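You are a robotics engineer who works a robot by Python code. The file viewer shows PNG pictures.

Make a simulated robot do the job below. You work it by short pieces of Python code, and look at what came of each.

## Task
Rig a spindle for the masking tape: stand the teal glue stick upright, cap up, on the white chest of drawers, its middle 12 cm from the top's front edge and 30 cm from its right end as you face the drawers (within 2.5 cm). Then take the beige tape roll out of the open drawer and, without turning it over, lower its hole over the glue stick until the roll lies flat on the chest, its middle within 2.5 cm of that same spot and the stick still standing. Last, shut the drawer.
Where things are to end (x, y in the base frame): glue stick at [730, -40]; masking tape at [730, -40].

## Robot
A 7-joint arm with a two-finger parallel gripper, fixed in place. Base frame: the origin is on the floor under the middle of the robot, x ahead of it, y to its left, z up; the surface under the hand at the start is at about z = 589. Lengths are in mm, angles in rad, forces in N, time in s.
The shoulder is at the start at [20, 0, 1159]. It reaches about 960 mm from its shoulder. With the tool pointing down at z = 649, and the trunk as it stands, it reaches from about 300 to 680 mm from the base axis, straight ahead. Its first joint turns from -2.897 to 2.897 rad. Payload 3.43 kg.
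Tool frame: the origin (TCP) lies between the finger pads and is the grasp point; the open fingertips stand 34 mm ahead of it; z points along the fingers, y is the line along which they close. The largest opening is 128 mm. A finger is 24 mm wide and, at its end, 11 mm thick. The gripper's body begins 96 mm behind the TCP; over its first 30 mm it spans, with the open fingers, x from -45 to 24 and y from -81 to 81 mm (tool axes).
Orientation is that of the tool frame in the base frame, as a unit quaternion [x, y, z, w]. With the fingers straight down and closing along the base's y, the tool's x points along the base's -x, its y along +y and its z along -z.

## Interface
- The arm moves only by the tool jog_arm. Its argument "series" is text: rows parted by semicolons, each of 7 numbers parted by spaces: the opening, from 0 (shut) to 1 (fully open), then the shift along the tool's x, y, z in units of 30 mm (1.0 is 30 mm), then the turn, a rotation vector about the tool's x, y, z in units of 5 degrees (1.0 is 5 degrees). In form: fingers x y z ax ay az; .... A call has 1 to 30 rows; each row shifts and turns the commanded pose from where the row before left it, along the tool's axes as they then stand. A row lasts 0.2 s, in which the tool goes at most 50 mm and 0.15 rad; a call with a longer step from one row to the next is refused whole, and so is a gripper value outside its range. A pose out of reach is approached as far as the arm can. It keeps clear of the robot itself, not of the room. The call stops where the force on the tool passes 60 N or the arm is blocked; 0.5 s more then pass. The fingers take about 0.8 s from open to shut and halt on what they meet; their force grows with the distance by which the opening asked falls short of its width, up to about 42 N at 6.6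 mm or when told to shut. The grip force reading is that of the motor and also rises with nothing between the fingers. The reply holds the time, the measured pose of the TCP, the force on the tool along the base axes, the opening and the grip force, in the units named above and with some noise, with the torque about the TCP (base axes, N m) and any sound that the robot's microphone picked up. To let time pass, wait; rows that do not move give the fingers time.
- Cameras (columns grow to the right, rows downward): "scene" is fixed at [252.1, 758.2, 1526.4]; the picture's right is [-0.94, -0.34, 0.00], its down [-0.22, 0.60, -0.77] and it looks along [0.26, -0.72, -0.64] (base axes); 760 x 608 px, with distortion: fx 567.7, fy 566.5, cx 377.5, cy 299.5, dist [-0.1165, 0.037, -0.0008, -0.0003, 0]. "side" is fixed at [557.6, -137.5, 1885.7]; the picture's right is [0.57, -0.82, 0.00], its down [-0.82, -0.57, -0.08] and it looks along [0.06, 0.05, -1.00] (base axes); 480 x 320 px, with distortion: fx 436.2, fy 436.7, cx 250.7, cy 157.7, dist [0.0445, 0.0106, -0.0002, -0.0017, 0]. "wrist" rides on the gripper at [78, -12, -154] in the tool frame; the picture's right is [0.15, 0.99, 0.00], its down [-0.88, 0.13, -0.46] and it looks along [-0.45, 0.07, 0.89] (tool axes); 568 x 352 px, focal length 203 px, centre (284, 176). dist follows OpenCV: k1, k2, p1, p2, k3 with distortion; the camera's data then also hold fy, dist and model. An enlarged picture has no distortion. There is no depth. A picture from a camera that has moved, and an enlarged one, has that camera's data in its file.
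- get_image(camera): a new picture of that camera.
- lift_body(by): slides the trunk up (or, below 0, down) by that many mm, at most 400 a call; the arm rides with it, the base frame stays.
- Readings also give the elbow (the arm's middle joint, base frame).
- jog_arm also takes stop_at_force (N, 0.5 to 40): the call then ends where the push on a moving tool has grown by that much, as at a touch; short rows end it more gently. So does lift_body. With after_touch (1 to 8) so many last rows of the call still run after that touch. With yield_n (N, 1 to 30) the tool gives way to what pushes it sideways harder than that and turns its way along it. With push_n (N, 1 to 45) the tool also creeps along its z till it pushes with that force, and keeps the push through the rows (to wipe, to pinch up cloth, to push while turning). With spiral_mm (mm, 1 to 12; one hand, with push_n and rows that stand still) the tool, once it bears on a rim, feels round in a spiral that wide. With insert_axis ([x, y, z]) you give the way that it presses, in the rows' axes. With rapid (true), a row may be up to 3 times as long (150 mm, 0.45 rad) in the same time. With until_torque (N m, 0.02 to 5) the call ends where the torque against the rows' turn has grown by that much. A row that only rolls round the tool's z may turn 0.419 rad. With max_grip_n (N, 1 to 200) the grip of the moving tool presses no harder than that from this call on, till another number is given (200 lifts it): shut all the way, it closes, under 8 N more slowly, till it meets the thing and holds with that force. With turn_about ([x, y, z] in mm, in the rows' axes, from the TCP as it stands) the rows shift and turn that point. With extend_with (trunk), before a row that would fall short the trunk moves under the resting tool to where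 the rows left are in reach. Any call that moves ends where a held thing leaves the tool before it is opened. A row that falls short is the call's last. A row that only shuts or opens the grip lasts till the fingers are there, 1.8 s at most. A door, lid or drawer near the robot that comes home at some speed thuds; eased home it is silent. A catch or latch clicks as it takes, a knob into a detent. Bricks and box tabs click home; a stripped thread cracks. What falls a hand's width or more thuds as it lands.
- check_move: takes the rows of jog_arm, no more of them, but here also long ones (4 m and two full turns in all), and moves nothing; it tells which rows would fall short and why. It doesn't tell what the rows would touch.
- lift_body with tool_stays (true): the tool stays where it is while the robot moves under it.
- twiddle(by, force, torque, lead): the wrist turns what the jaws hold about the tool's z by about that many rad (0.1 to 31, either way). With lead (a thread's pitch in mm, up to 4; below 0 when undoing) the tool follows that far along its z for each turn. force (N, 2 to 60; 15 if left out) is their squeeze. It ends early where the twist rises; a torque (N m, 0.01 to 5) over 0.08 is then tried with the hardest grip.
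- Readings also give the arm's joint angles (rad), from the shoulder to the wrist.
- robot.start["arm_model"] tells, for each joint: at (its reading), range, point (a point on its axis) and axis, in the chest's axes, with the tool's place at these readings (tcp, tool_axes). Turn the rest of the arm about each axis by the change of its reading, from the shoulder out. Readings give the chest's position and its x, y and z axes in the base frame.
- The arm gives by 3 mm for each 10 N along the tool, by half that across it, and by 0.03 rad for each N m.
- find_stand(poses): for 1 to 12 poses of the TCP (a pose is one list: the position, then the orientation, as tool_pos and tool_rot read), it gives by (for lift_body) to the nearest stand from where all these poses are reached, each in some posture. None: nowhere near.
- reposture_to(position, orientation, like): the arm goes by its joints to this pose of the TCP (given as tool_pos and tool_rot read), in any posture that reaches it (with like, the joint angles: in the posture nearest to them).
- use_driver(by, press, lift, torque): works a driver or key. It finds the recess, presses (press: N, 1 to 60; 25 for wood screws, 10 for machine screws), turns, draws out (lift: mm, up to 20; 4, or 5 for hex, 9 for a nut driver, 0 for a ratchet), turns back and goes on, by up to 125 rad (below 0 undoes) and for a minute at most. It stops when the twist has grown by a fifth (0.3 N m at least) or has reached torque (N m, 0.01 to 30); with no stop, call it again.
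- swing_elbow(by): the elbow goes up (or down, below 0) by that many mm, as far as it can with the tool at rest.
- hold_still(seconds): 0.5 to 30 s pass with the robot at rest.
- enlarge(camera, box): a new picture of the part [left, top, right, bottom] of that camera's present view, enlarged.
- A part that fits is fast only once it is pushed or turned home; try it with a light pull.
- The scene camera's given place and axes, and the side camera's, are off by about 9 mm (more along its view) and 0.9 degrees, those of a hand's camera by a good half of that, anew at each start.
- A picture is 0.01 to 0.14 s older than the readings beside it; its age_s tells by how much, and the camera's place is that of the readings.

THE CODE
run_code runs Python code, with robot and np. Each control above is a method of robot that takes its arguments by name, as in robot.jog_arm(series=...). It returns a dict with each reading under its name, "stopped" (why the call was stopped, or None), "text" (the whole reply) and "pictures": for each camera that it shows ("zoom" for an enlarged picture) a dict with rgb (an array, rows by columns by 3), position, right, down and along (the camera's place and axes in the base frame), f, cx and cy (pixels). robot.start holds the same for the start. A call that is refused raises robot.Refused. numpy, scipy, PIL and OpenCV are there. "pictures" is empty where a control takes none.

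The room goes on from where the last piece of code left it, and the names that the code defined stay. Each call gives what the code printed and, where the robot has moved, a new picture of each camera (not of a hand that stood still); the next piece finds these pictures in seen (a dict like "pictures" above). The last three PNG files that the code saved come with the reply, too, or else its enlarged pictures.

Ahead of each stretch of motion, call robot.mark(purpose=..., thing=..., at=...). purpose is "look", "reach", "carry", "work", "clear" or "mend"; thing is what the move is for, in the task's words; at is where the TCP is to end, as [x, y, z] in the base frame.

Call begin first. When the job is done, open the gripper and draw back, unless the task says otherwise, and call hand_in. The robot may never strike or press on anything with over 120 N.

Request:
begin()

```text
The code runs in /workdir/runs/start0.
time: 0.0
tool_pos: [524.1, 194.5, 1150.3]
tool_rot: [0.001, 1.0, 0.0, 0.0]
contact_force: [-0.6, 0.3, 0.0]
moment: [-0.01, 0.02, 0.0]
gripper_width: 127.9
gripper_force: 0.1
joint angles: [-0.309, 0.468, 0.084, 1.389, -0.04, 1.286, 0.396]
elbow: [201.4, 61.0, 1465.6]
trunk travel left (down, up): [-223.0, 102.0]
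chest position: [-0.1, 0.8, 1158.6]
chest axes: [[1.0, -0.0002, 0.0], [0.0002, 1.0, 0.0], [0.0, 0.0, 1.0]]
at 0 s; pictures: scene, wrist, side
```

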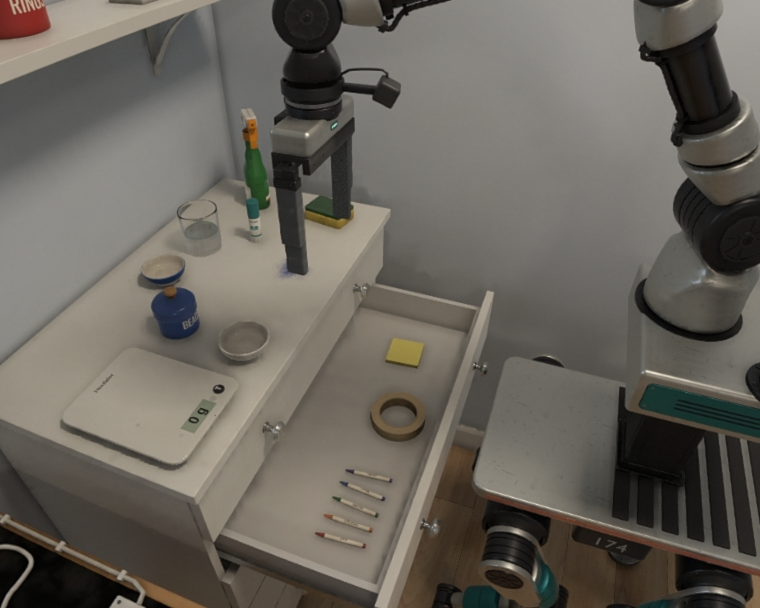

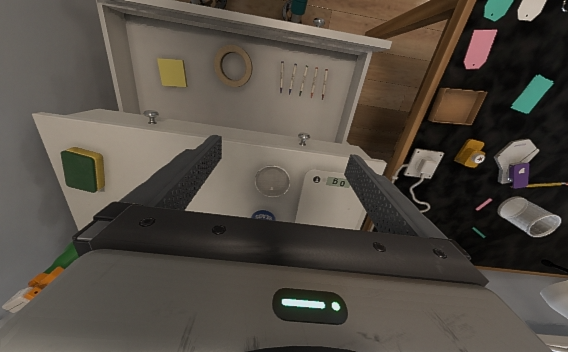

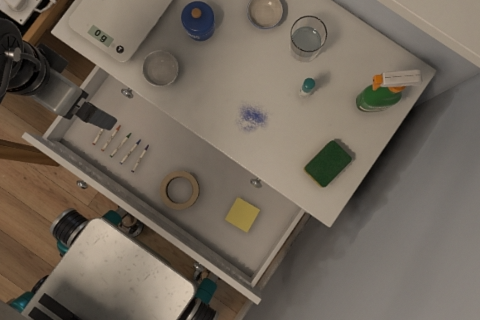

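```python
import numpy as np, cv2
from PIL import Image
print(robot.start.keys())
for k,v in robot.start.items():
    if k not in('pictures','text'): print(k,v)
for k,p in robot.start['pictures'].items():
    print(k,{a:b for a,b in p.items() if a!='rgb'})
z1=robot.enlarge(camera='scene',box=[200,160,350,280])
z2=robot.enlarge(camera='scene',box=[340,350,490,470])
z3=robot.enlarge(camera='side',box=[230,50,350,130])
for z in (z1,z2,z3):
    print({a:b for a,b in z['pictures']['zoom'].items() if a!='rgb'}, z['pictures']['zoom']['rgb'].shape)
```

```text
dict_keys(['stopped', 'text', 'time', 'tool_pos', 'tool_rot', 'contact_force', 'moment', 'gripper_width', 'gripper_force', 'joint angles', 'elbow', 'trunk travel left (down, up)', 'chest position', 'chest axes', 'pictures', 'arm_model'])
stopped None
time 0.0
tool_pos [524.1, 194.5, 1150.3]
tool_rot [0.001, 1.0, 0.0, 0.0]
contact_force [-0.6, 0.3, 0.0]
moment [-0.01, 0.02, 0.0]
gripper_width 127.9
gripper_force 0.1
joint angles [-0.309, 0.468, 0.084, 1.389, -0.04, 1.286, 0.396]
elbow [201.4, 61.0, 1465.6]
trunk travel left (down, up) [-223.0, 102.0]
chest position [-0.1, 0.8, 1158.6]
chest axes [[1.0, -0.0002, 0.0], [0.0002, 1.0, 0.0], [0.0, 0.0, 1.0]]
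arm_model {'at': [-0.30945, 0.46775, 0.08447, 1.38876, -0.03927, 1.28666, 0.39584], 'range': [[-2.86234, 2.86234], [-1.46608, 2.05949], [-2.56563, 2.56563], [0.03491, 2.56563], [-2.86234, 2.86234], [-2.00713, 2.00713], [-3.00197, 3.00197]], 'point': [[20.0, 0.0, -150.0], [20.0, 0.0, 0.0], [66.4, 14.8, 96.4], [204.2, 62.1, 305.2], [313.2, 106.1, 308.3], [524.0, 194.2, 241.6], [524.0, 194.2, 171.6]], 'axis': [[0.0, 0.0, -1.0], [-0.3045, 0.9525, 0.0], [0.4294, 0.1373, 0.8926], [-0.3752, 0.9262, 0.038], [0.8857, 0.3703, -0.2802], [-0.3856, 0.9227, 0.0003], [0.0, 0.0004, -1.0]], 'slides': [False, False, False, False, False, False, False], 'tcp': [524.0, 194.3, -9.4], 'tool_axes': [[-1.0, 0.0, 0.0], [0.0, 1.0, 0.0004], [0.0, 0.0004, -1.0]]}
scene {'position': array([ 252.1,  758.2, 1526.4]), 'right': array([-0.9396, -0.3421,  0.    ]), 'down': array([-0.2197,  0.6033, -0.7666]), 'along': array([ 0.2623, -0.7204, -0.6421]), 'f': 567.7, 'cx': 377.5, 'cy': 299.5, 'fy': 566.5, 'dist': array([-0.1165,  0.037 , -0.0008, -0.0003,  0.    ]), 'model': 'radial', 'age_s': 0.079}
wrist {'position': array([ 445.9,  182. , 1304.2]), 'right': array([-1.463e-01,  9.893e-01,  8.000e-04]), 'down': array([0.881 , 0.1299, 0.4549]), 'along': array([ 0.4499,  0.0673, -0.8906]), 'f': 202.6, 'cx': 284.0, 'cy': 176.0, 'age_s': 0.08}
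side {'position': array([ 557.6, -137.5, 1885.7]), 'right': array([ 0.5738, -0.819 ,  0.    ]), 'down': array([-0.8164, -0.572 , -0.0789]), 'along': array([ 0.0646,  0.0453, -0.9969]), 'f': 436.2, 'cx': 250.7, 'cy': 157.7, 'fy': 436.7, 'dist': array([ 0.0445,  0.0106, -0.0002, -0.0017,  0.    ]), 'model': 'radial', 'age_s': 0.099}
{'position': array([ 252.1,  758.2, 1526.4]), 'right': array([-0.9396, -0.3421,  0.    ]), 'down': array([-0.2197,  0.6033, -0.7666]), 'along': array([ 0.2623, -0.7204, -0.6421]), 'f': 2807.9, 'cx': 894.5, 'cy': 703.1, 'age_s': 0.079} (607, 760, 3)
{'position': array([ 252.1,  758.2, 1526.4]), 'right': array([-0.9396, -0.3421,  0.    ]), 'down': array([-0.2197,  0.6033, -0.7666]), 'along': array([ 0.2623, -0.7204, -0.6421]), 'f': 2801.9, 'cx': 191.4, 'cy': -250.3, 'age_s': 0.079} (607, 760, 3)
{'position': array([ 557.6, -137.5, 1885.7]), 'right': array([ 0.5738, -0.819 ,  0.    ]), 'down': array([-0.8164, -0.572 , -0.0789]), 'along': array([ 0.0646,  0.0453, -0.9969]), 'f': 1746.6, 'cx': 82.9, 'cy': 430.0, 'age_s': 0.099} (320, 480, 3)
at 0 s; pictures: 002_zoom.png, 003_zoom.png, 004_zoom.png
```

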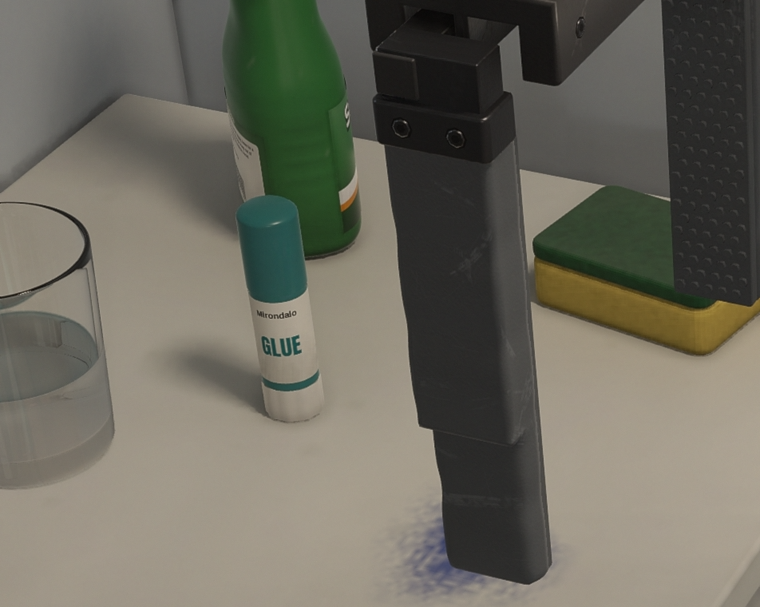

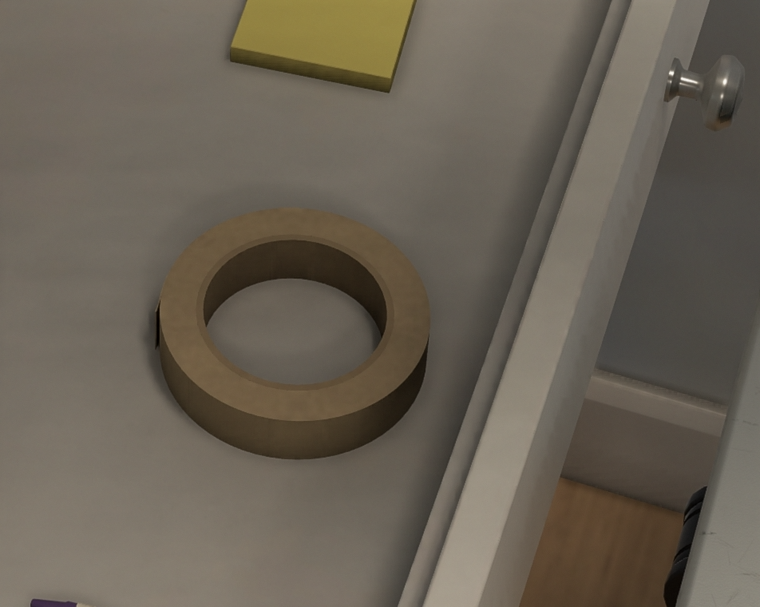

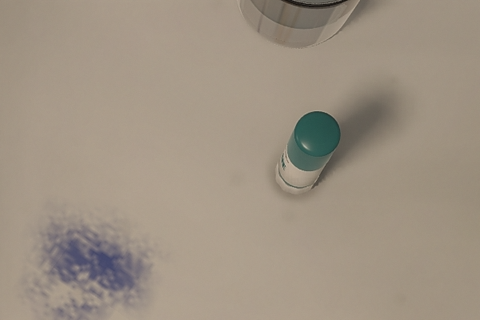

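```python
from scipy.spatial.transform import Rotation as Rot
S0=robot.start['pictures']
def camR(p): return np.array([p['right'],p['down'],p['along']],float)
def norm_xy(p,uv):
    uv=np.array(uv,float)
    fy=p.get('fy',p['f'])
    if 'dist' in p and p['dist'] is not None:
        K=np.array([[p['f'],0,p['cx']],[0,fy,p['cy']],[0,0,1]])
        return cv2.undistortPoints(uv.reshape(1,1,2),K,np.array(p['dist'],float)).ravel()
    return np.array([(uv[0]-p['cx'])/p['f'],(uv[1]-p['cy'])/fy])
def ray(p,uv):
    x,y=norm_xy(p,uv); d=camR(p).T@np.array([x,y,1]); return np.array(p['position'],float),d/np.linalg.norm(d)
def onz(p,uv,z):
    o,d=ray(p,uv); return o+d*(z-o[2])/d[2]
def tri(rs):
    A=np.zeros((3,3));b=np.zeros(3)
    for o,d in rs:
        M=np.eye(3)-np.outer(d,d);A+=M;b+=M@o
    X=np.linalg.solve(A,b)
    return X,[float(np.linalg.norm(np.cross(X-o,d))) for o,d in rs]
np.set_printoptions(precision=1,suppress=True)
Z1,Z2,Z3=[z['pictures']['zoom'] for z in (z1,z2,z3)]
sc,wr,sd=S0['scene'],S0['wrist'],S0['side']
print('glue top',tri([ray(Z1,(267,210)),ray(Z3,(317,133))]))
print('corner FR',tri([ray(sc,(391,210)),ray(sd,(330,226)),ray(wr,(33,114))]))
print('corner BR',tri([ray(sc,(225,179)),ray(sd,(436,70))]))
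print('corner FL',tri([ray(sc,(194,498)),ray(sd,(52,32)),ray(wr,(387,162))]))
print('tape',tri([ray(Z2,(295,312)),ray(sd,(180,190)),ray(wr,(233,65))]))
print('drawer FR',tri([ray(sc,(493,293)),ray(sd,(258,303))]))
print('drawer FL',tri([ray(wr,(391,42)),ray(sd,(23,136))]))
zs={}
def zoom(cam,box,name):
    p=robot.enlarge(camera=cam,box=box)['pictures']['zoom']; zs[name]=p; Image.fromarray(p['rgb']).save(name+'.png'); return p
zoom('side',[120,140,300,260],'a');zoom('side',[0,10,180,130],'b');zoom('side',[200,190,380,310],'c')
```

```text
glue top (array([ 832. , -103.5,  943.4]), [6.149951108010382, 6.149951108010275])
corner FR (array([ 606.2, -335.5,  846.4]), [12.623190223205171, 6.042893721214708, 9.704229465113436])
corner BR (array([1062.7, -334.6,  837.9]), [4.398856087921776, 4.3988560879217635])
corner FL (array([605.5, 468.9, 850. ]), [10.722216671113017, 7.688654448666101, 9.200220106777579])
tape (array([453. ,  35.1, 599. ]), [15.897957046859819, 8.992818528136471, 10.367731425430112])
drawer FR (array([ 338.1, -320.6,  675. ]), [12.81331585442834, 12.813315854428387])
drawer FL (array([374.5, 345.8, 915.8]), [2.941402995558042, 2.941402995558135])
at 0 s; pictures: a.png, b.png, c.png
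```

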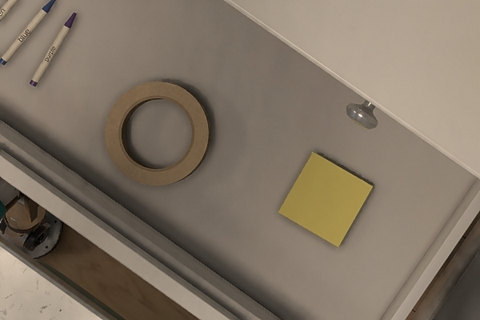

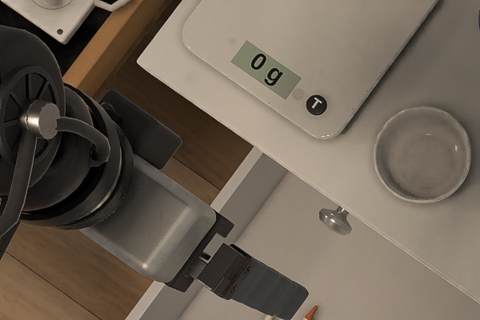

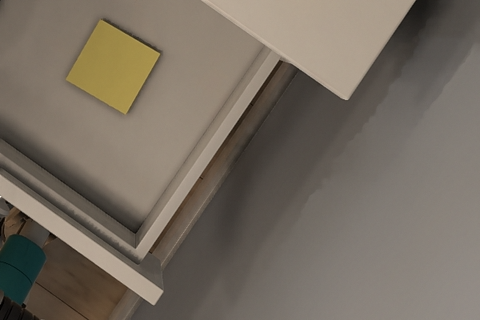

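```python
zoom('scene',[330,180,520,332],'s1');zoom('scene',[150,370,340,522],'s2');zoom('scene',[290,456,480,608],'s3')
```

```text
at 0 s; pictures: s1.png, s2.png, s3.png
```

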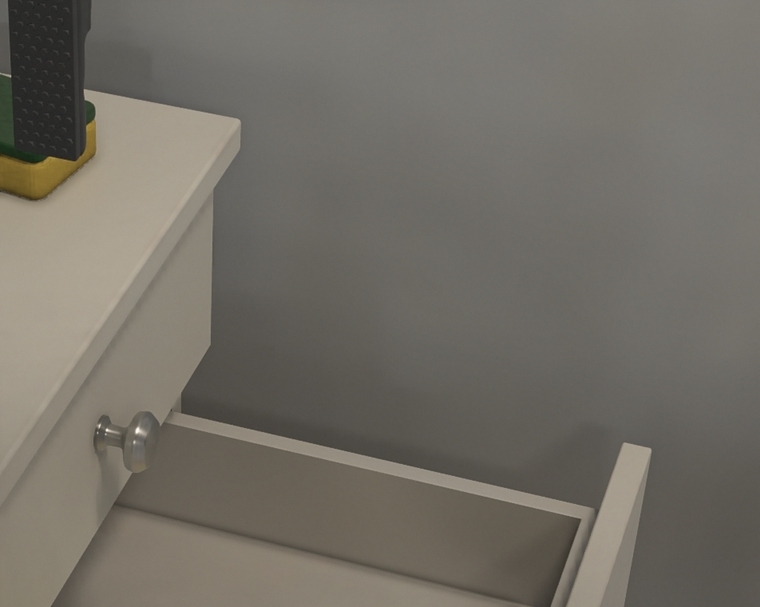

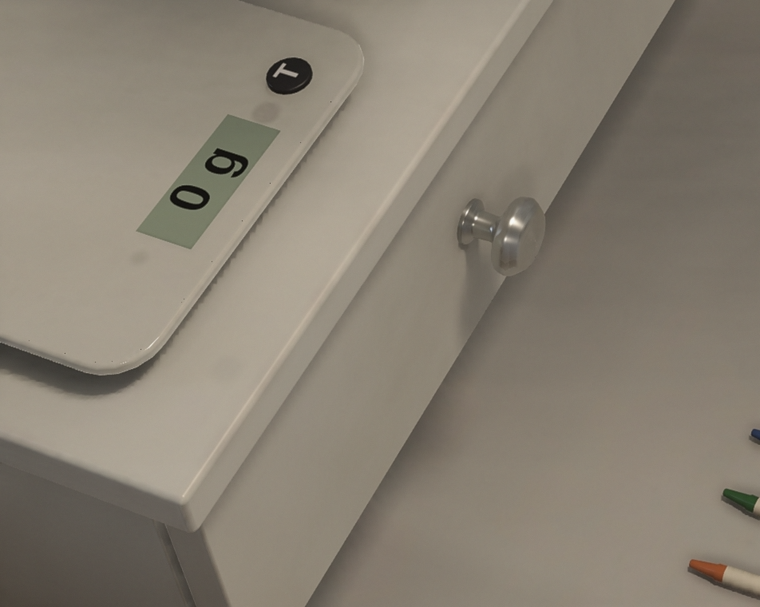

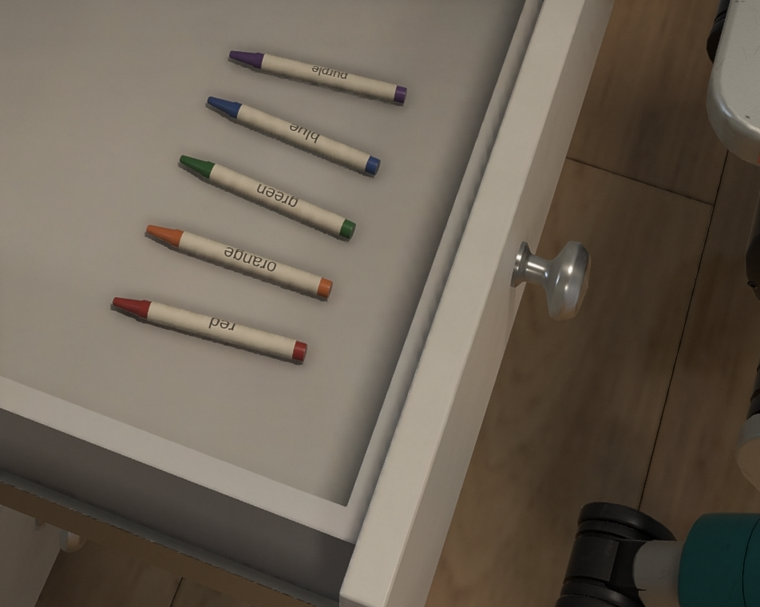

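```python
zoom('wrist',[20,40,220,164],'w1');zoom('wrist',[200,10,400,134],'w2');zoom('wrist',[200,110,400,234],'w3')
```

```text
at 0 s; pictures: w1.png, w2.png, w3.png
```

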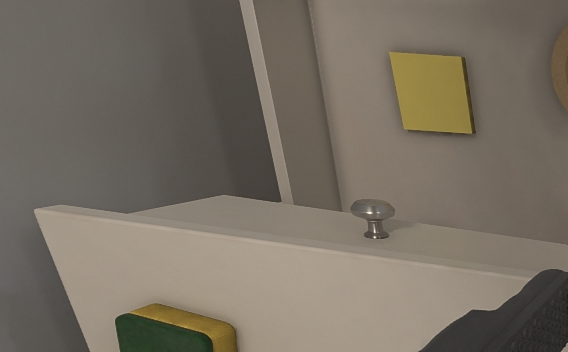

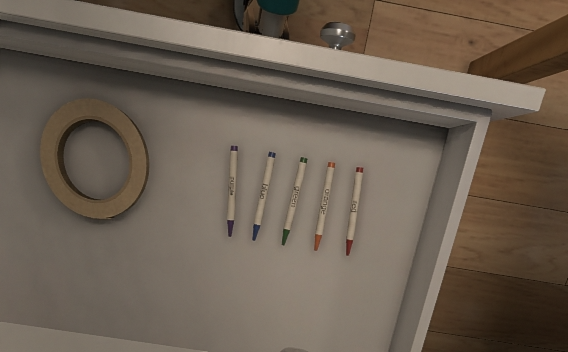

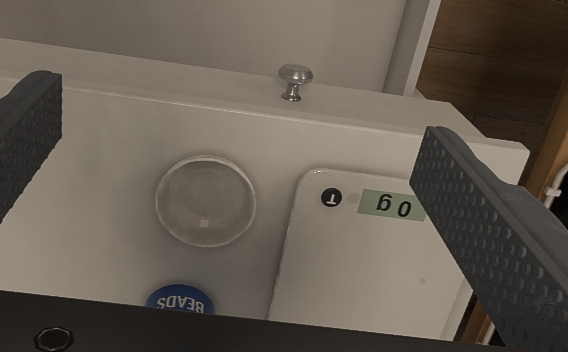

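```python
from scipy.optimize import least_squares
zs.update(Z1=Z1,Z2=Z2,Z3=Z3,sc=sc,sd=sd,wr=wr)
camof={'a':'side','b':'side','c':'side','Z3':'side','sd':'side','s1':'scene','s2':'scene','s3':'scene','Z1':'scene','Z2':'scene','sc':'scene','w1':'wrist','w2':'wrist','w3':'wrist','wr':'wrist'}
obs={
'FR':[('s1',239,121),('c',347,99),('w1',35,210)],
'FL':[('s2',186,502),('b',137,60),('w3',529,151)],
'BR':[('Z1',126,94),('sd',436,70)],
'T':[('s2',289,74),('b',316,104),('w3',331,198)],
'd1':[('s2',229,115),('b',301,77),('w3',358,214)],
'd2':[('s2',280,130),('b',286,100),('w3',364,189)],
'd3':[('s2',191,248),('b',231,62)],
'd4':[('s2',136,230),('b',247,40)],
'kR':[('s1',142,441),('a',362,116),('w1',372,209)],
'kL':[('s2',519,236),('b',335,221),('w3',295,73)],
'nBL':[('a',313,152),('Z2',231,47),('w1',472,133)],
'nFL':[('a',278,212),('Z2',390,79),('w1',461,57)],
'nBR':[('a',373,186),('w1',404,129)],
'nFR':[('a',339,246),('w1',389,52)],
'pt':[('s3',231,55),('a',74,14),('w2',230,236)],
'pe':[('s3',405,96),('a',32,84),('w2',234,146)],
'rt':[('s3',113,303),('w2',348,254)],
're':[('s3',305,352),('w2',360,168)],
'dRo':[('s1',651,448),('c',156,305)],
'dRi':[('s1',624,443),('c',163,292)],
'bL':[('s3',347,506),('w2',476,121)],
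'bR':[('s1',582,518),('c',135,247)],
'dLi':[('s3',340,595),('w2',539,111)],
'gtop':[('Z1',267,210),('Z3',317,133)],
'k2L':[('s3',569,280),('w2',337,32)],
}
def corr(p,c):
    # c: 3 shift (camera axes), 3 rot (camera axes)
    R=camR(p); U,_,Vt=np.linalg.svd(R); R=U@Vt
    q=dict(p); q['position']=np.array(p['position'],float)+R.T@c[:3]
    R2=Rot.from_rotvec(c[3:]).as_matrix()@R
    q['right'],q['down'],q['along']=R2
    return q
def projn(p,X):
    v=camR(p)@(np.array(X,float)-p['position']); return v[:2]/v[2]
def proj(p,X):
    x=projn(p,X)
    if 'dist' in p:
        K=np.array([[p['f'],0,p['cx']],[0,p['fy'],p['cy']],[0,0,1]])
        return cv2.projectPoints(np.array([[x[0],x[1],1.]]),np.zeros(3),np.zeros(3),K,np.array(p['dist'],float))[0].ravel()
    return x*p['f']+[p['cx'],p['cy']]
P0=np.array(robot.start['tool_pos']);R0=Rot.from_quat(robot.start['tool_rot']).as_matrix()
T=lambda v:P0+R0@np.array(v,float)
known=[('s1',15,150,T([-12,-64,34])),('s1',77,160,T([12,-64,34])),('Z1',449,567,T([-12,75,34])),('Z1',537,585,T([12,75,34])),
('w3',427,127,T([12,64,34])),('w3',410,183,T([-12,64,34])),('w3',61,74,T([12,-64,34])),('w3',62,137,T([-12,-64,34])),('b',308,291,T([-12,-75,34]))]
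for n,u,v,X in known: print(n,(u,v),proj(zs[n],X))
cams=['scene','side','wrist']
def solve(obs,known,extra=None):
    names=list(obs)
    X0=np.array([tri([ray(zs[n],(u,v)) for n,u,v in obs[k]])[0] for k in names])
    nx={(k,i):norm_xy(zs[n],(u,v)) for k in names for i,(n,u,v) in enumerate(obs[k])}
    def res(x):
        C={c:x[6*i:6*i+6] for i,c in enumerate(cams)}; X=dict(zip(names,x[18:].reshape(-1,3)))
        Q={n:corr(zs[n],C[camof[n]]) for n in camof}
        r=[]
        for k in names:
            for i,(n,u,v) in enumerate(obs[k]):
                r+=list((projn(Q[n],X[k])-nx[k,i])*zs[n]['f']/1.5)
        for n,u,v,Xk in known:
            r+=list((projn(Q[n],Xk)-norm_xy(zs[n],(u,v)))*zs[n]['f']/4)
        for c in cams:
            s=0.55 if c=='wrist' else 1
            r+=list(C[c][:3]/(np.array([6,6,10])*s))+list(C[c][3:]/(np.radians(0.6)*s))
        r+=[(X['FR'][2]-X['FL'][2])/1,(X['FR'][2]-X['BR'][2])/1,(X['bL'][2]-X['bR'][2])/1,(X['dLi'][2]-X['dRi'][2])/1,(X['pe'][2]-593)/3,(X['re'][2]-X['pe'][2])/1,(X['nBL'][2]-X['nFR'][2])/1]
        if extra: r+=extra(X)
        return np.array(r)
    s=least_squares(res,np.r_[np.zeros(18),X0.ravel()],x_scale=np.r_[[1,1,1,.001,.001,.001]*3,np.ones(X0.size)],loss='soft_l1')
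    C={c:s.x[6*i:6*i+6] for i,c in enumerate(cams)}; X=dict(zip(names,s.x[18:].reshape(-1,3)))
    return C,X,s
C,X,s=solve(obs,known)
print(s.cost,np.abs(s.fun).max())
for c in cams: print(c,C[c][:3],np.round(np.degrees(C[c][3:]),2).tolist())
for k in X: print(k,X[k])
```

```text
s1 (15, 150) [ 42.6 118.6]
s1 (77, 160) [105.7 130.8]
Z1 (449, 567) [488.4 528.5]
Z1 (537, 585) [577.2 548.7]
w3 (427, 127) [425.8 138.8]
w3 (410, 183) [406.7 198.3]
w3 (61, 74) [58.2 86.5]
w3 (62, 137) [ 57.7 151.3]
b (308, 291) [328.6 289.5]
8.894539129700131 1.4273314419948657
scene [ 3.  -1.5  4. ] [-0.72, -0.54, 0.38]
side [3.8 1.5 9.9] [-0.23, -0.39, -0.16]
wrist [-1.5  4.7 -1.2] [0.01, -0.13, -0.15]
FR [ 606.2 -340.   857.4]
FL [607.2 456.7 857.4]
BR [1053.2 -341.2  857.5]
T [665.  293.5 879.5]
d1 [676.3 319.2 878.5]
d2 [653.4 318.6 878.1]
d3 [653.6 377.8 877.8]
d4 [677.2 378.  877.9]
kR [ 592.8 -142.7  767.2]
kL [593.7 259.2 767.2]
nBL [ 535.7 -121.2  596.5]
nFL [ 460.7 -127.3  596.5]
nBR [ 542.5 -196.3  596.3]
nFR [ 467.8 -202.8  596.5]
pt [510.  182.8 591.5]
pe [419.6 174.8 591.8]
rt [511. 323. 591.]
re [420.1 314.6 591.8]
dRo [ 337.9 -329.4  694.9]
dRi [ 353.5 -327.3  696. ]
bL [368.9 401.8 666.5]
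bR [ 367.  -284.3  666.7]
dLi [356.5 444.7 696. ]
gtop [ 828.5 -114.1  955. ]
k2L [314.1 259.4 626.9]
at 0 s; pictures: none, as the robot has not moved
```

```python
Q={n:corr(zs[n],C[camof[n]]) for n in camof}
ZT=857.4
print('glue base L/R/front',onz(Q['Z1'],(266,408),ZT),onz(Q['Z1'],(325,402),ZT),onz(Q['Z1'],(296,422),ZT))
print('glue top edges',onz(Q['Z3'],(294,133),955),onz(Q['Z3'],(340,133),955),onz(Q['Z1'],(237,213),955),onz(Q['Z1'],(298,207),955))
def circ(P):
    P=np.array(P)[:,:2];A=np.c_[2*P,np.ones(len(P))];s=np.linalg.lstsq(A,(P**2).sum(1),rcond=None)[0];return s[:2],np.sqrt(s[2]+s[0]**2+s[1]**2)
for z in (608,613,618):
    print(z,'tape outer scene',circ([onz(Q['Z2'],uv,z) for uv in [(160,315),(430,315),(295,208),(295,421)]]),'inner',circ([onz(Q['Z2'],uv,z) for uv in [(204,312),(387,312),(295,239),(295,385)]]))
    print(z,'tape outer wrist',circ([onz(Q['w2'],uv,z) for uv in [(40,155),(146,162),(90,98),(97,218)]]),'side',circ([onz(Q['a'],uv,z) for uv in [(105,134),(209,134),(157,82),(157,186)]]))
print('tape bottom front',onz(Q['Z2'],(295,459),589))
print('glass rim',tri([ray(Q['sc'],(198,211)),ray(Q['sd'],(309,34))]))
g=tri([ray(Q['sc'],(198,211)),ray(Q['sd'],(309,34))])[0]
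print(' r',np.linalg.norm(onz(Q['sd'],(327,34),g[2])-g))
print('spray top',tri([ray(Q['sc'],(249,113)),ray(Q['sd'],(401,77))]),'base',onz(Q['sc'],(259,204),ZT),'nozzle',tri([ray(Q['sc'],(252,123)),ray(Q['sd'],(376,80))]))
print('sponge',tri([ray(Q['sc'],(329,206)),ray(Q['sd'],(328,163))]))
print('bowl',tri([ray(Q['sc'],(244,337)),ray(Q['sd'],(159,68))]))
print('beads knob',tri([ray(Q['sc'],(170,290)),ray(Q['sd'],(197,13))]))
print('stain',onz(Q['sd'],(252,117),ZT))
print('robot plate corners',tri([ray(Q['sc'],(508,358)),ray(Q['sd'],(197,288))]),tri([ray(Q['sc'],(474,486)),ray(Q['sd'],(95,217))]))
# shelf edge: planes from 2 cams
def plane(p,a,b):
    o,d1=ray(p,a);_,d2=ray(p,b);n=np.cross(d1,d2);return n,n@o
n,dd=plane(Q['sd'],(380,0),(480,70))
for uv in [(0,65),(180,0)]:
    o,d=ray(Q['sc'],uv);print('shelf edge',o+d*(dd-n@o)/(n@d))
zoom('scene',[230,70,420,290],'hand');zoom('scene',[440,250,760,560],'base');zoom('side',[260,0,440,120],'d')
```

```text
glue base L/R/front [ 842.  -111.9  857.4] [ 820.6 -125.   857.4] [ 824.6 -106.8  857.4]
glue top edges [ 821.7 -103.8  955. ] [ 835.8 -124.1  955. ] [ 838.5 -107.6  955. ] [ 817.8 -120.8  955. ]
608 tape outer scene (array([456.9,  25.1]), np.float64(56.16653259373326)) inner (array([456.7,  24.8]), np.float64(38.31410642489159))
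608 tape outer wrist (array([456. ,  27.7]), np.float64(56.363761580520844)) side (array([455.3,  28.1]), np.float64(56.17514365762463))
613 tape outer scene (array([455.7,  29.1]), np.float64(55.86027570738103)) inner (array([455.6,  28.8]), np.float64(38.10519271070328))
613 tape outer wrist (array([456. ,  28.8]), np.float64(55.96082914860002)) side (array([455.7,  27.5]), np.float64(55.953574265437325))
618 tape outer scene (array([454.6,  33. ]), np.float64(55.55401882102995)) inner (array([454.5,  32.8]), np.float64(37.896278996522945))
618 tape outer wrist (array([456. ,  29.9]), np.float64(55.55789671667963)) side (array([456.1,  26.8]), np.float64(55.732004873254866))
tape bottom front [437.3  82.3 589. ]
glass rim (array([919.5, -52.5, 947.3]), [1.1451065850142177, 1.1451065850144273])
 r 39.45115458346831
spray top (array([ 897.1, -250.5, 1082.3]), [0.640039995841771, 0.6400399958416995]) base [ 903.4 -255.3  857.4] nozzle (array([ 869.5, -215.9, 1076.4]), [0.34834815733827795, 0.34834815733863395])
sponge (array([ 719.9, -250.1,  891.5]), [0.33229349120462776, 0.33229349120445556])
bowl (array([678.8, 189.9, 891.9]), [0.23684019145315965, 0.2368401914529409])
beads knob (array([820.9, 177. , 940.9]), [0.3516252044243161, 0.351625204424064])
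stain [713.3 -45.6 857.4]
robot plate corners (array([ 269.3, -173.1,  645. ]), [0.17783105569368104, 0.17783105569372432]) (array([268.2, 170.1, 648.3]), [1.387705355716887, 1.387705355716975])
shelf edge [ 865.1  301.2 1345.2]
shelf edge [ 852.2  -26.4 1350.7]
at 0 s; pictures: hand.png, base.png, d.png
```

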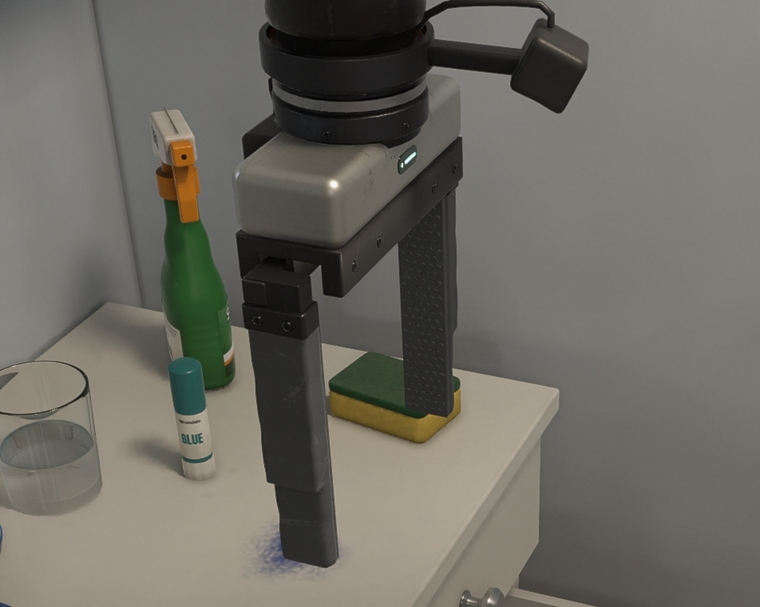

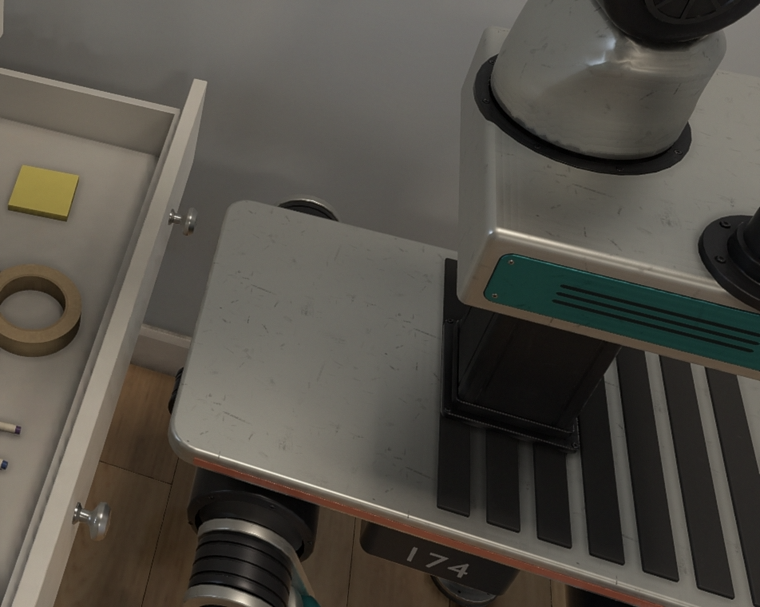

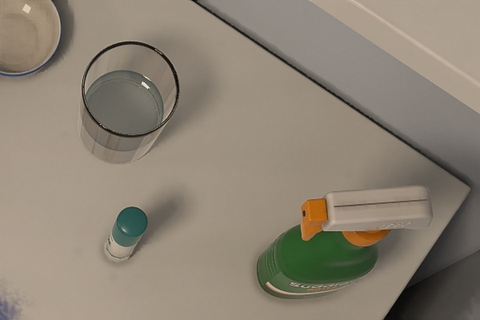

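```python
from scipy.spatial.transform import Slerp
from scipy.interpolate import CubicSpline, PchipInterpolator
RD=Rot.from_quat([0,1,0,0])
def ori(tilt,yaw=0): return Rot.from_euler('z',yaw,degrees=True)*Rot.from_euler('y',-tilt,degrees=True)*RD
print(ori(40).as_matrix().round(2).tolist())
state={'p':np.array(robot.start['tool_pos']),'R':Rot.from_quat(robot.start['tool_rot']),'g':1.0}
def rows_from(poses,p=None,R=None):
    p=state['p'].copy() if p is None else np.array(p,float); R=state['R'] if R is None else R; out=[]
    for (q,Rq,g) in poses:
        d=R.inv().apply(np.array(q)-p)/30; a=np.degrees((R.inv()*Rq).as_rotvec())/5
        out.append('%.4f %.4f %.4f %.4f %.4f %.4f %.4f'%(g,*d,*a)); p=np.array(q,float);R=Rq
    return '; '.join(out)
def bez(ctrl,t):
    P=[np.array(c,float) for c in ctrl]
    while len(P)>1: P=[a*(1-t)+b*t for a,b in zip(P[:-1],P[1:])]
    return P[0]
def path(ctrl,R1=None,g1=None,vmax=40,ramp=2,rspan=(0,1),gspan=(0,1),p0=None,R0=None,g0=None):
    p0=state['p'] if p0 is None else np.array(p0,float);R0=state['R'] if R0 is None else R0;g0=state['g'] if g0 is None else g0
    R1=R0 if R1 is None else R1; g1=g0 if g1 is None else g1
    ts=np.linspace(0,1,400);P=np.array([bez([p0]+list(ctrl),t) for t in ts]);L=np.r_[0,np.cumsum(np.linalg.norm(np.diff(P,axis=0),axis=1))]
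    ang=(R0.inv()*R1).magnitude()/(rspan[1]-rspan[0])
    for n in range(1,60):
        w=np.array([min(1,(i+1)/(ramp+1),(n-i)/(ramp+1)) for i in range(n)]);w/=w.sum()
        if w.max()*L[-1]<=vmax and w.max()*ang<=0.12: break
    s=np.clip(np.cumsum(w),0,1);sl=Slerp([0,1],Rot.concatenate([R0,R1]));out=[]
    for u in s:
        q=np.array([np.interp(u*L[-1],L,P[:,k]) for k in range(3)])
        out.append((q,sl(np.clip((u-rspan[0])/(rspan[1]-rspan[0]),0,1)),g0+(g1-g0)*np.clip((u-gspan[0])/(gspan[1]-gspan[0]),0,1)))
    return out
def go(poses,**kw):
    r=robot.jog_arm(series=rows_from(poses),**kw)
    state['p']=np.array(r['tool_pos']);state['R']=Rot.from_quat(r['tool_rot']);state['g']=poses[-1][2];state['r']=r
    print(r['text']);print('err',state['p']-poses[-1][0],np.degrees((poses[-1][1].inv()*state['R']).as_rotvec()))
    return r
def pose(p,R): return list(map(float,p))+list(map(float,R.as_quat()))
plan=[pose([829,-115,920],ori(38)),pose([728,-40,920],ori(38)),pose([448,28,630],ori(15)),pose([720,-40,1020],ori(15)),pose([720,-40,898],ori(15)),pose([300,58,703],ori(10)),pose([590,58,700],ori(30))]
print(robot.find_stand(poses=plan)['text'])
print(robot.find_stand(poses=[pose([295,58,700],ori(30))])['text'])
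RG=ori(38);G=np.array([829,-115,920.]);pre=G-RG.apply([0,0,85])
pp=path([[640,-60,1130],pre],RG,0.55,gspan=(0,0.7))
print(len(pp));print(robot.check_move(series=rows_from(pp+[(G,RG,0.55)]))['text'])
```

```text
[[-0.77, 0.0, 0.64], [0.0, 1.0, 0.0], [-0.64, 0.0, -0.77]]
by: 0.0
by: 0.0
14
every row is in reach
at 0 s; pictures: scene, wrist, side
```

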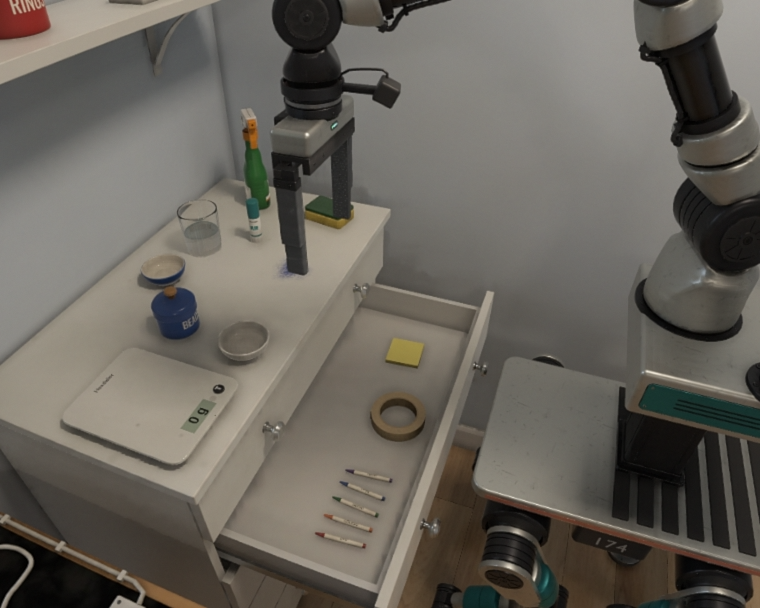

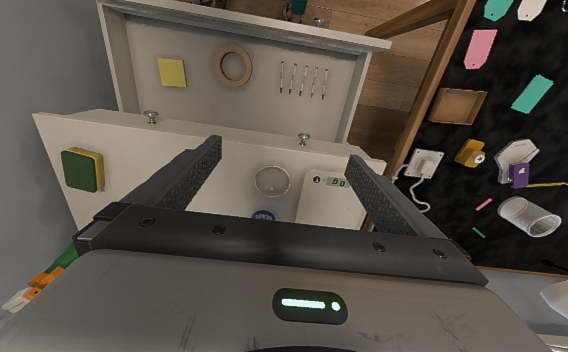

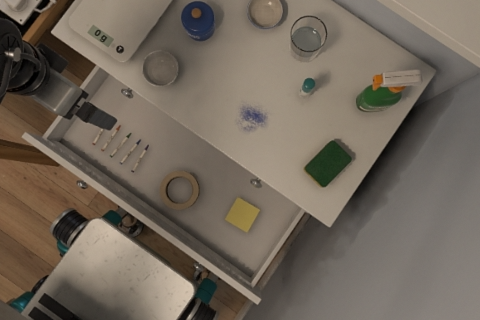

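```python
RG=ori(45);G=np.array([829.5,-115.5,903.]);pre=G-RG.apply([0,0,90])
pp=path([[620,-40,1120],pre-RG.apply([0,0,70]),pre],RG,0.5,gspan=(0,0.7),rspan=(0,0.9))
print(len(pp),robot.check_move(series=rows_from(pp+[(G,RG,0.5)]))['text'])
robot.mark(purpose='reach',thing='teal glue stick',at=G.tolist())
r=go(pp)
zoom('wrist',[184,80,384,204],'w4');zoom('scene',[200,150,350,270],'s4')
```

```text
14 every row is in reach
time: 3.4
tool_pos: [766.8, -116.9, 966.9]
tool_rot: [-0.001, 0.924, 0.001, 0.382]
contact_force: [0.7, -0.3, 0.5]
moment: [-0.01, 0.01, -0.01]
gripper_width: 64.1
gripper_force: 0.0
joint angles: [0.374, 0.902, 0.262, 1.44, 0.049, 0.056, -0.344]
elbow: [307.3, -101.4, 1353.0]
joints allow a turn about the tool's z of: [4.538, -3.84]
trunk travel left (down, up): [-223.0, 102.0]
chest position: [-0.1, 0.8, 1158.6]
chest axes: [[1.0, 0.0, 0.0], [0.0, 1.0, 0.0], [0.0, 0.0, 1.0]]
err [ 0.9 -1.4  0.3] [-0.1  0.1 -0.1]
at 3 s; pictures: scene, wrist, side, w4.png, s4.png
```

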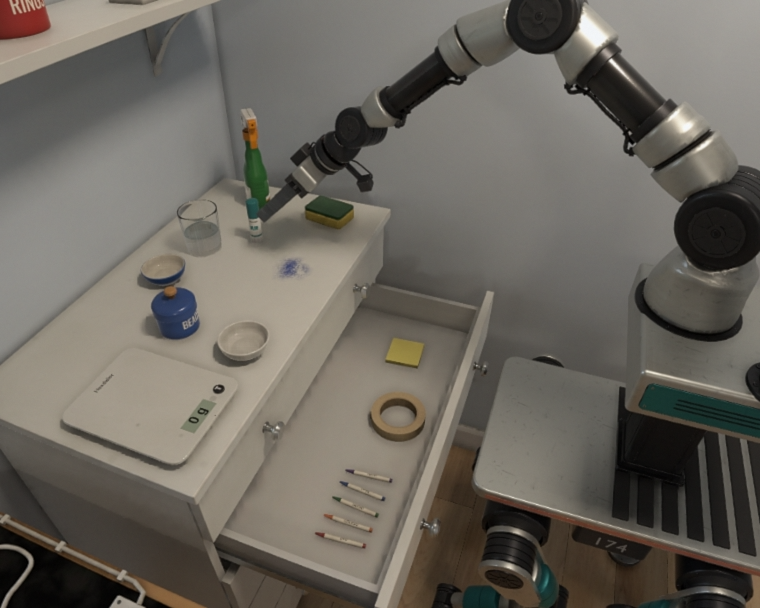

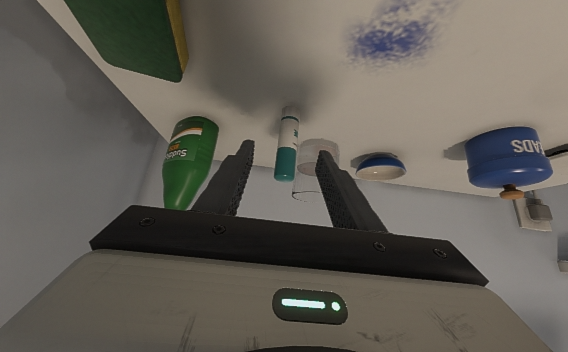

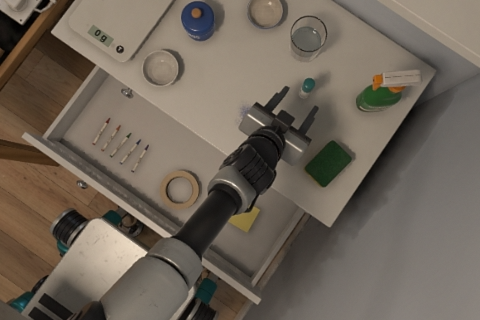

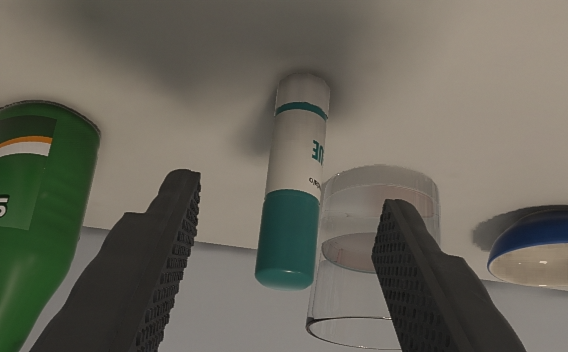

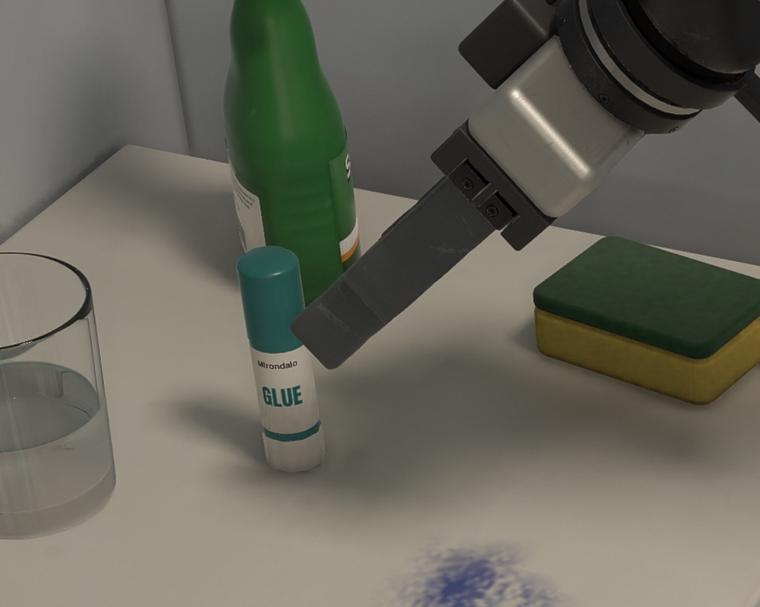

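```python
camof.update(w4='wrist',s4='scene')
Q={n:corr(zs[n],C[camof[n]]) for n in camof}
Tn=lambda v:state['p']+state['R'].apply(v)
for v in ([-12,43,34],[12,43,34]): print('s4',proj(Q['s4'],Tn(v)))
for v in ([12,-32,34],[12,32,34]): print('w4',proj(Q['w4'],Tn(v)))
print('top',tri([ray(Q['w4'],(284,277)),ray(Q['s4'],(268,260)),ray(Q['Z3'],(317,133))]))
print('base',tri([ray(Q['w4'],(304,84)),ray(Q['s4'],(296,455))]))
print('capline',tri([ray(Q['w4'],(292,201)),ray(Q['s4'],(279,337))]))
```

```text
s4 [283.  329.1]
s4 [326.2 374. ]
w4 [201.4 170.3]
w4 [383.4 196.2]
top (array([ 828.4, -113.8,  954.6]), [1.0162451556333898, 0.7704904254392582, 0.44751720163631326])
base (array([ 827.8, -113.5,  860.5]), [0.786415557641538, 0.7864155576414756])
capline (array([ 827.8, -113.2,  919.6]), [0.14362307125802418, 0.14362307125802531])
at 3 s; pictures: none, as the robot has not moved
```

```python
G=np.array([828.5,-113.5,902.])
robot.mark(purpose='reach',thing='teal glue stick',at=G.tolist())
pp=path([G],RG,0.5,vmax=28)
r=go(pp+[(G,RG,0.0)],max_grip_n=18)
zoom('wrist',[184,80,384,204],'w5');zoom('scene',[200,150,350,270],'s5')
```

```text
time: 7.2
tool_pos: [827.5, -112.3, 901.1]
tool_rot: [0.0, 0.923, 0.001, 0.384]
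contact_force: [-1.4, 0.1, -0.4]
moment: [0.02, 0.02, 0.0]
gripper_width: 24.1
gripper_force: 15.1
joint angles: [0.283, 1.169, 0.208, 1.093, 0.049, 0.122, -0.325]
elbow: [352.0, -87.2, 1267.4]
joints allow a turn about the tool's z of: [4.189, -3.665]
trunk travel left (down, up): [-223.0, 102.0]
chest position: [-0.1, 0.8, 1158.6]
chest axes: [[1.0, 0.0, 0.0], [0.0, 1.0, 0.0], [0.0, 0.0, 1.0]]
err [-1.   1.2 -0.9] [-0.1 -0.2  0. ]
at 7 s; pictures: scene, wrist, side, w5.png, s5.png
```

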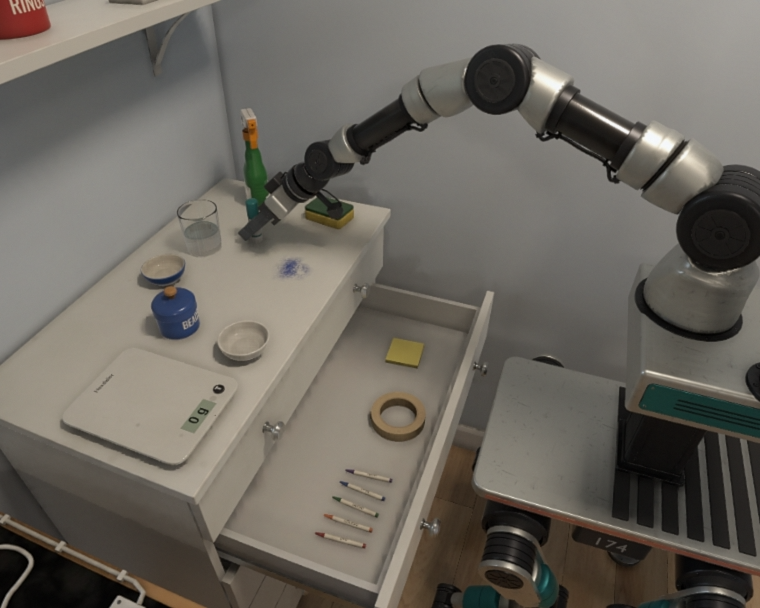

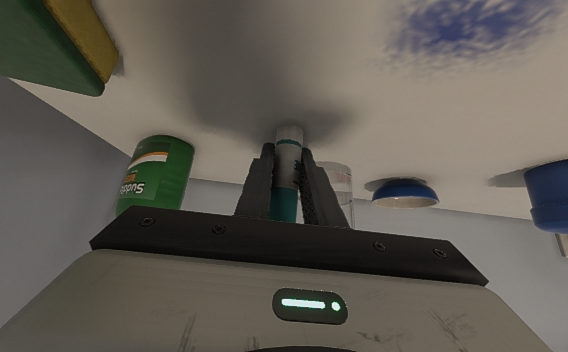

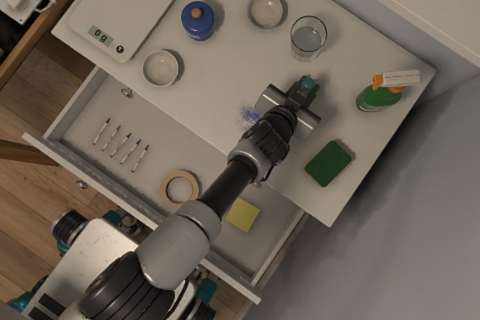

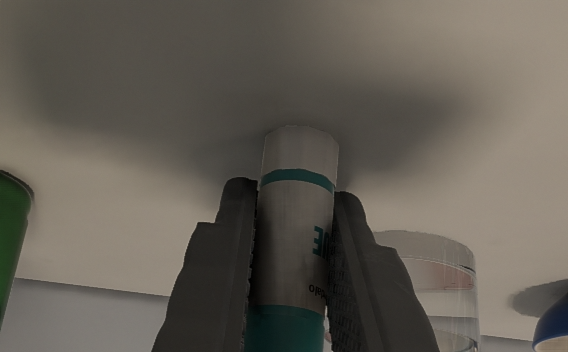

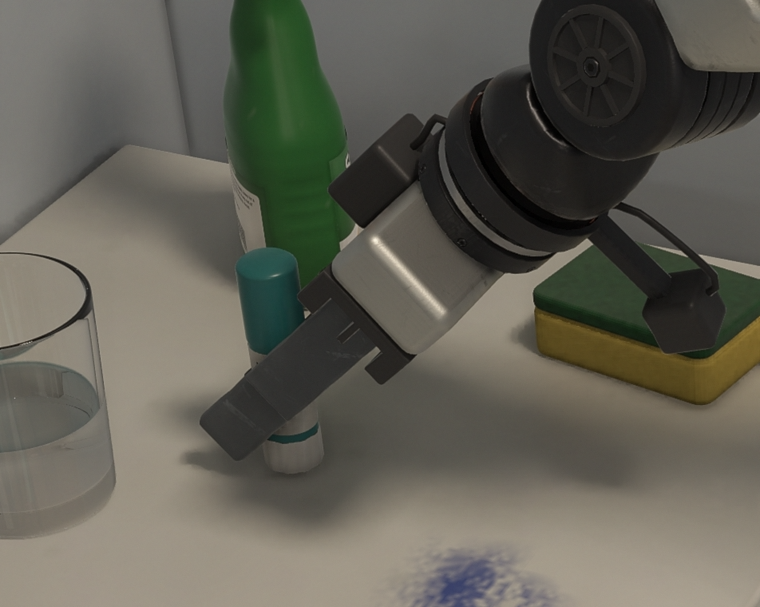

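```python
Rh=state['R']; zg=state['p'][2]
D=np.array([728,-40,zg])
robot.mark(purpose='carry',thing='teal glue stick',at=D.tolist())
pp=path([state['p']+[0,0,50],D+[0,0,55],D+[0,0,6]],Rh,0.0,vmax=26)
r=go(pp)
r=go([(D+[0,0,dz],Rh,0.0) for dz in (3,1,-0.5,-1.8)],stop_at_force=3)
zoom('wrist',[184,80,384,204],'w6');zoom('scene',[220,180,370,300],'s6')
```

```text
time: 9.5
tool_pos: [728.8, -41.1, 905.4]
tool_rot: [0.0, 0.923, 0.001, 0.384]
contact_force: [-0.4, 0.4, -0.2]
moment: [0.0, 0.01, 0.06]
gripper_width: 23.6
gripper_force: 16.6
joint angles: [0.192, 0.916, 0.157, 1.634, 0.098, -0.187, -0.25]
elbow: [321.7, -52.4, 1348.5]
joints allow a turn about the tool's z of: [5.411, -5.236]
trunk travel left (down, up): [-223.0, 102.0]
chest position: [-0.1, 0.8, 1158.6]
chest axes: [[1.0, 0.0, 0.0], [0.0, 1.0, 0.0], [0.0, 0.0, 1.0]]
err [ 0.8 -1.1 -1.7] [0. 0. 0.]
time: 10.5
tool_pos: [727.6, -39.0, 900.0]
tool_rot: [0.001, 0.923, 0.001, 0.384]
contact_force: [1.0, -0.6, 1.9]
moment: [0.02, -0.03, 0.05]
gripper_width: 23.6
gripper_force: 16.5
joint angles: [0.187, 0.923, 0.154, 1.637, 0.101, -0.199, -0.25]
elbow: [322.0, -52.1, 1348.4]
joints allow a turn about the tool's z of: [5.411, -5.236]
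trunk travel left (down, up): [-223.0, 102.0]
chest position: [-0.2, 0.8, 1158.6]
chest axes: [[1.0, 0.0, 0.0001], [0.0, 1.0, 0.0], [-0.0001, 0.0, 1.0]]
err [-0.4  1.   0.7] [ 0.  -0.   0.1]
at 11 s; pictures: scene, wrist, side, w6.png, s6.png
```

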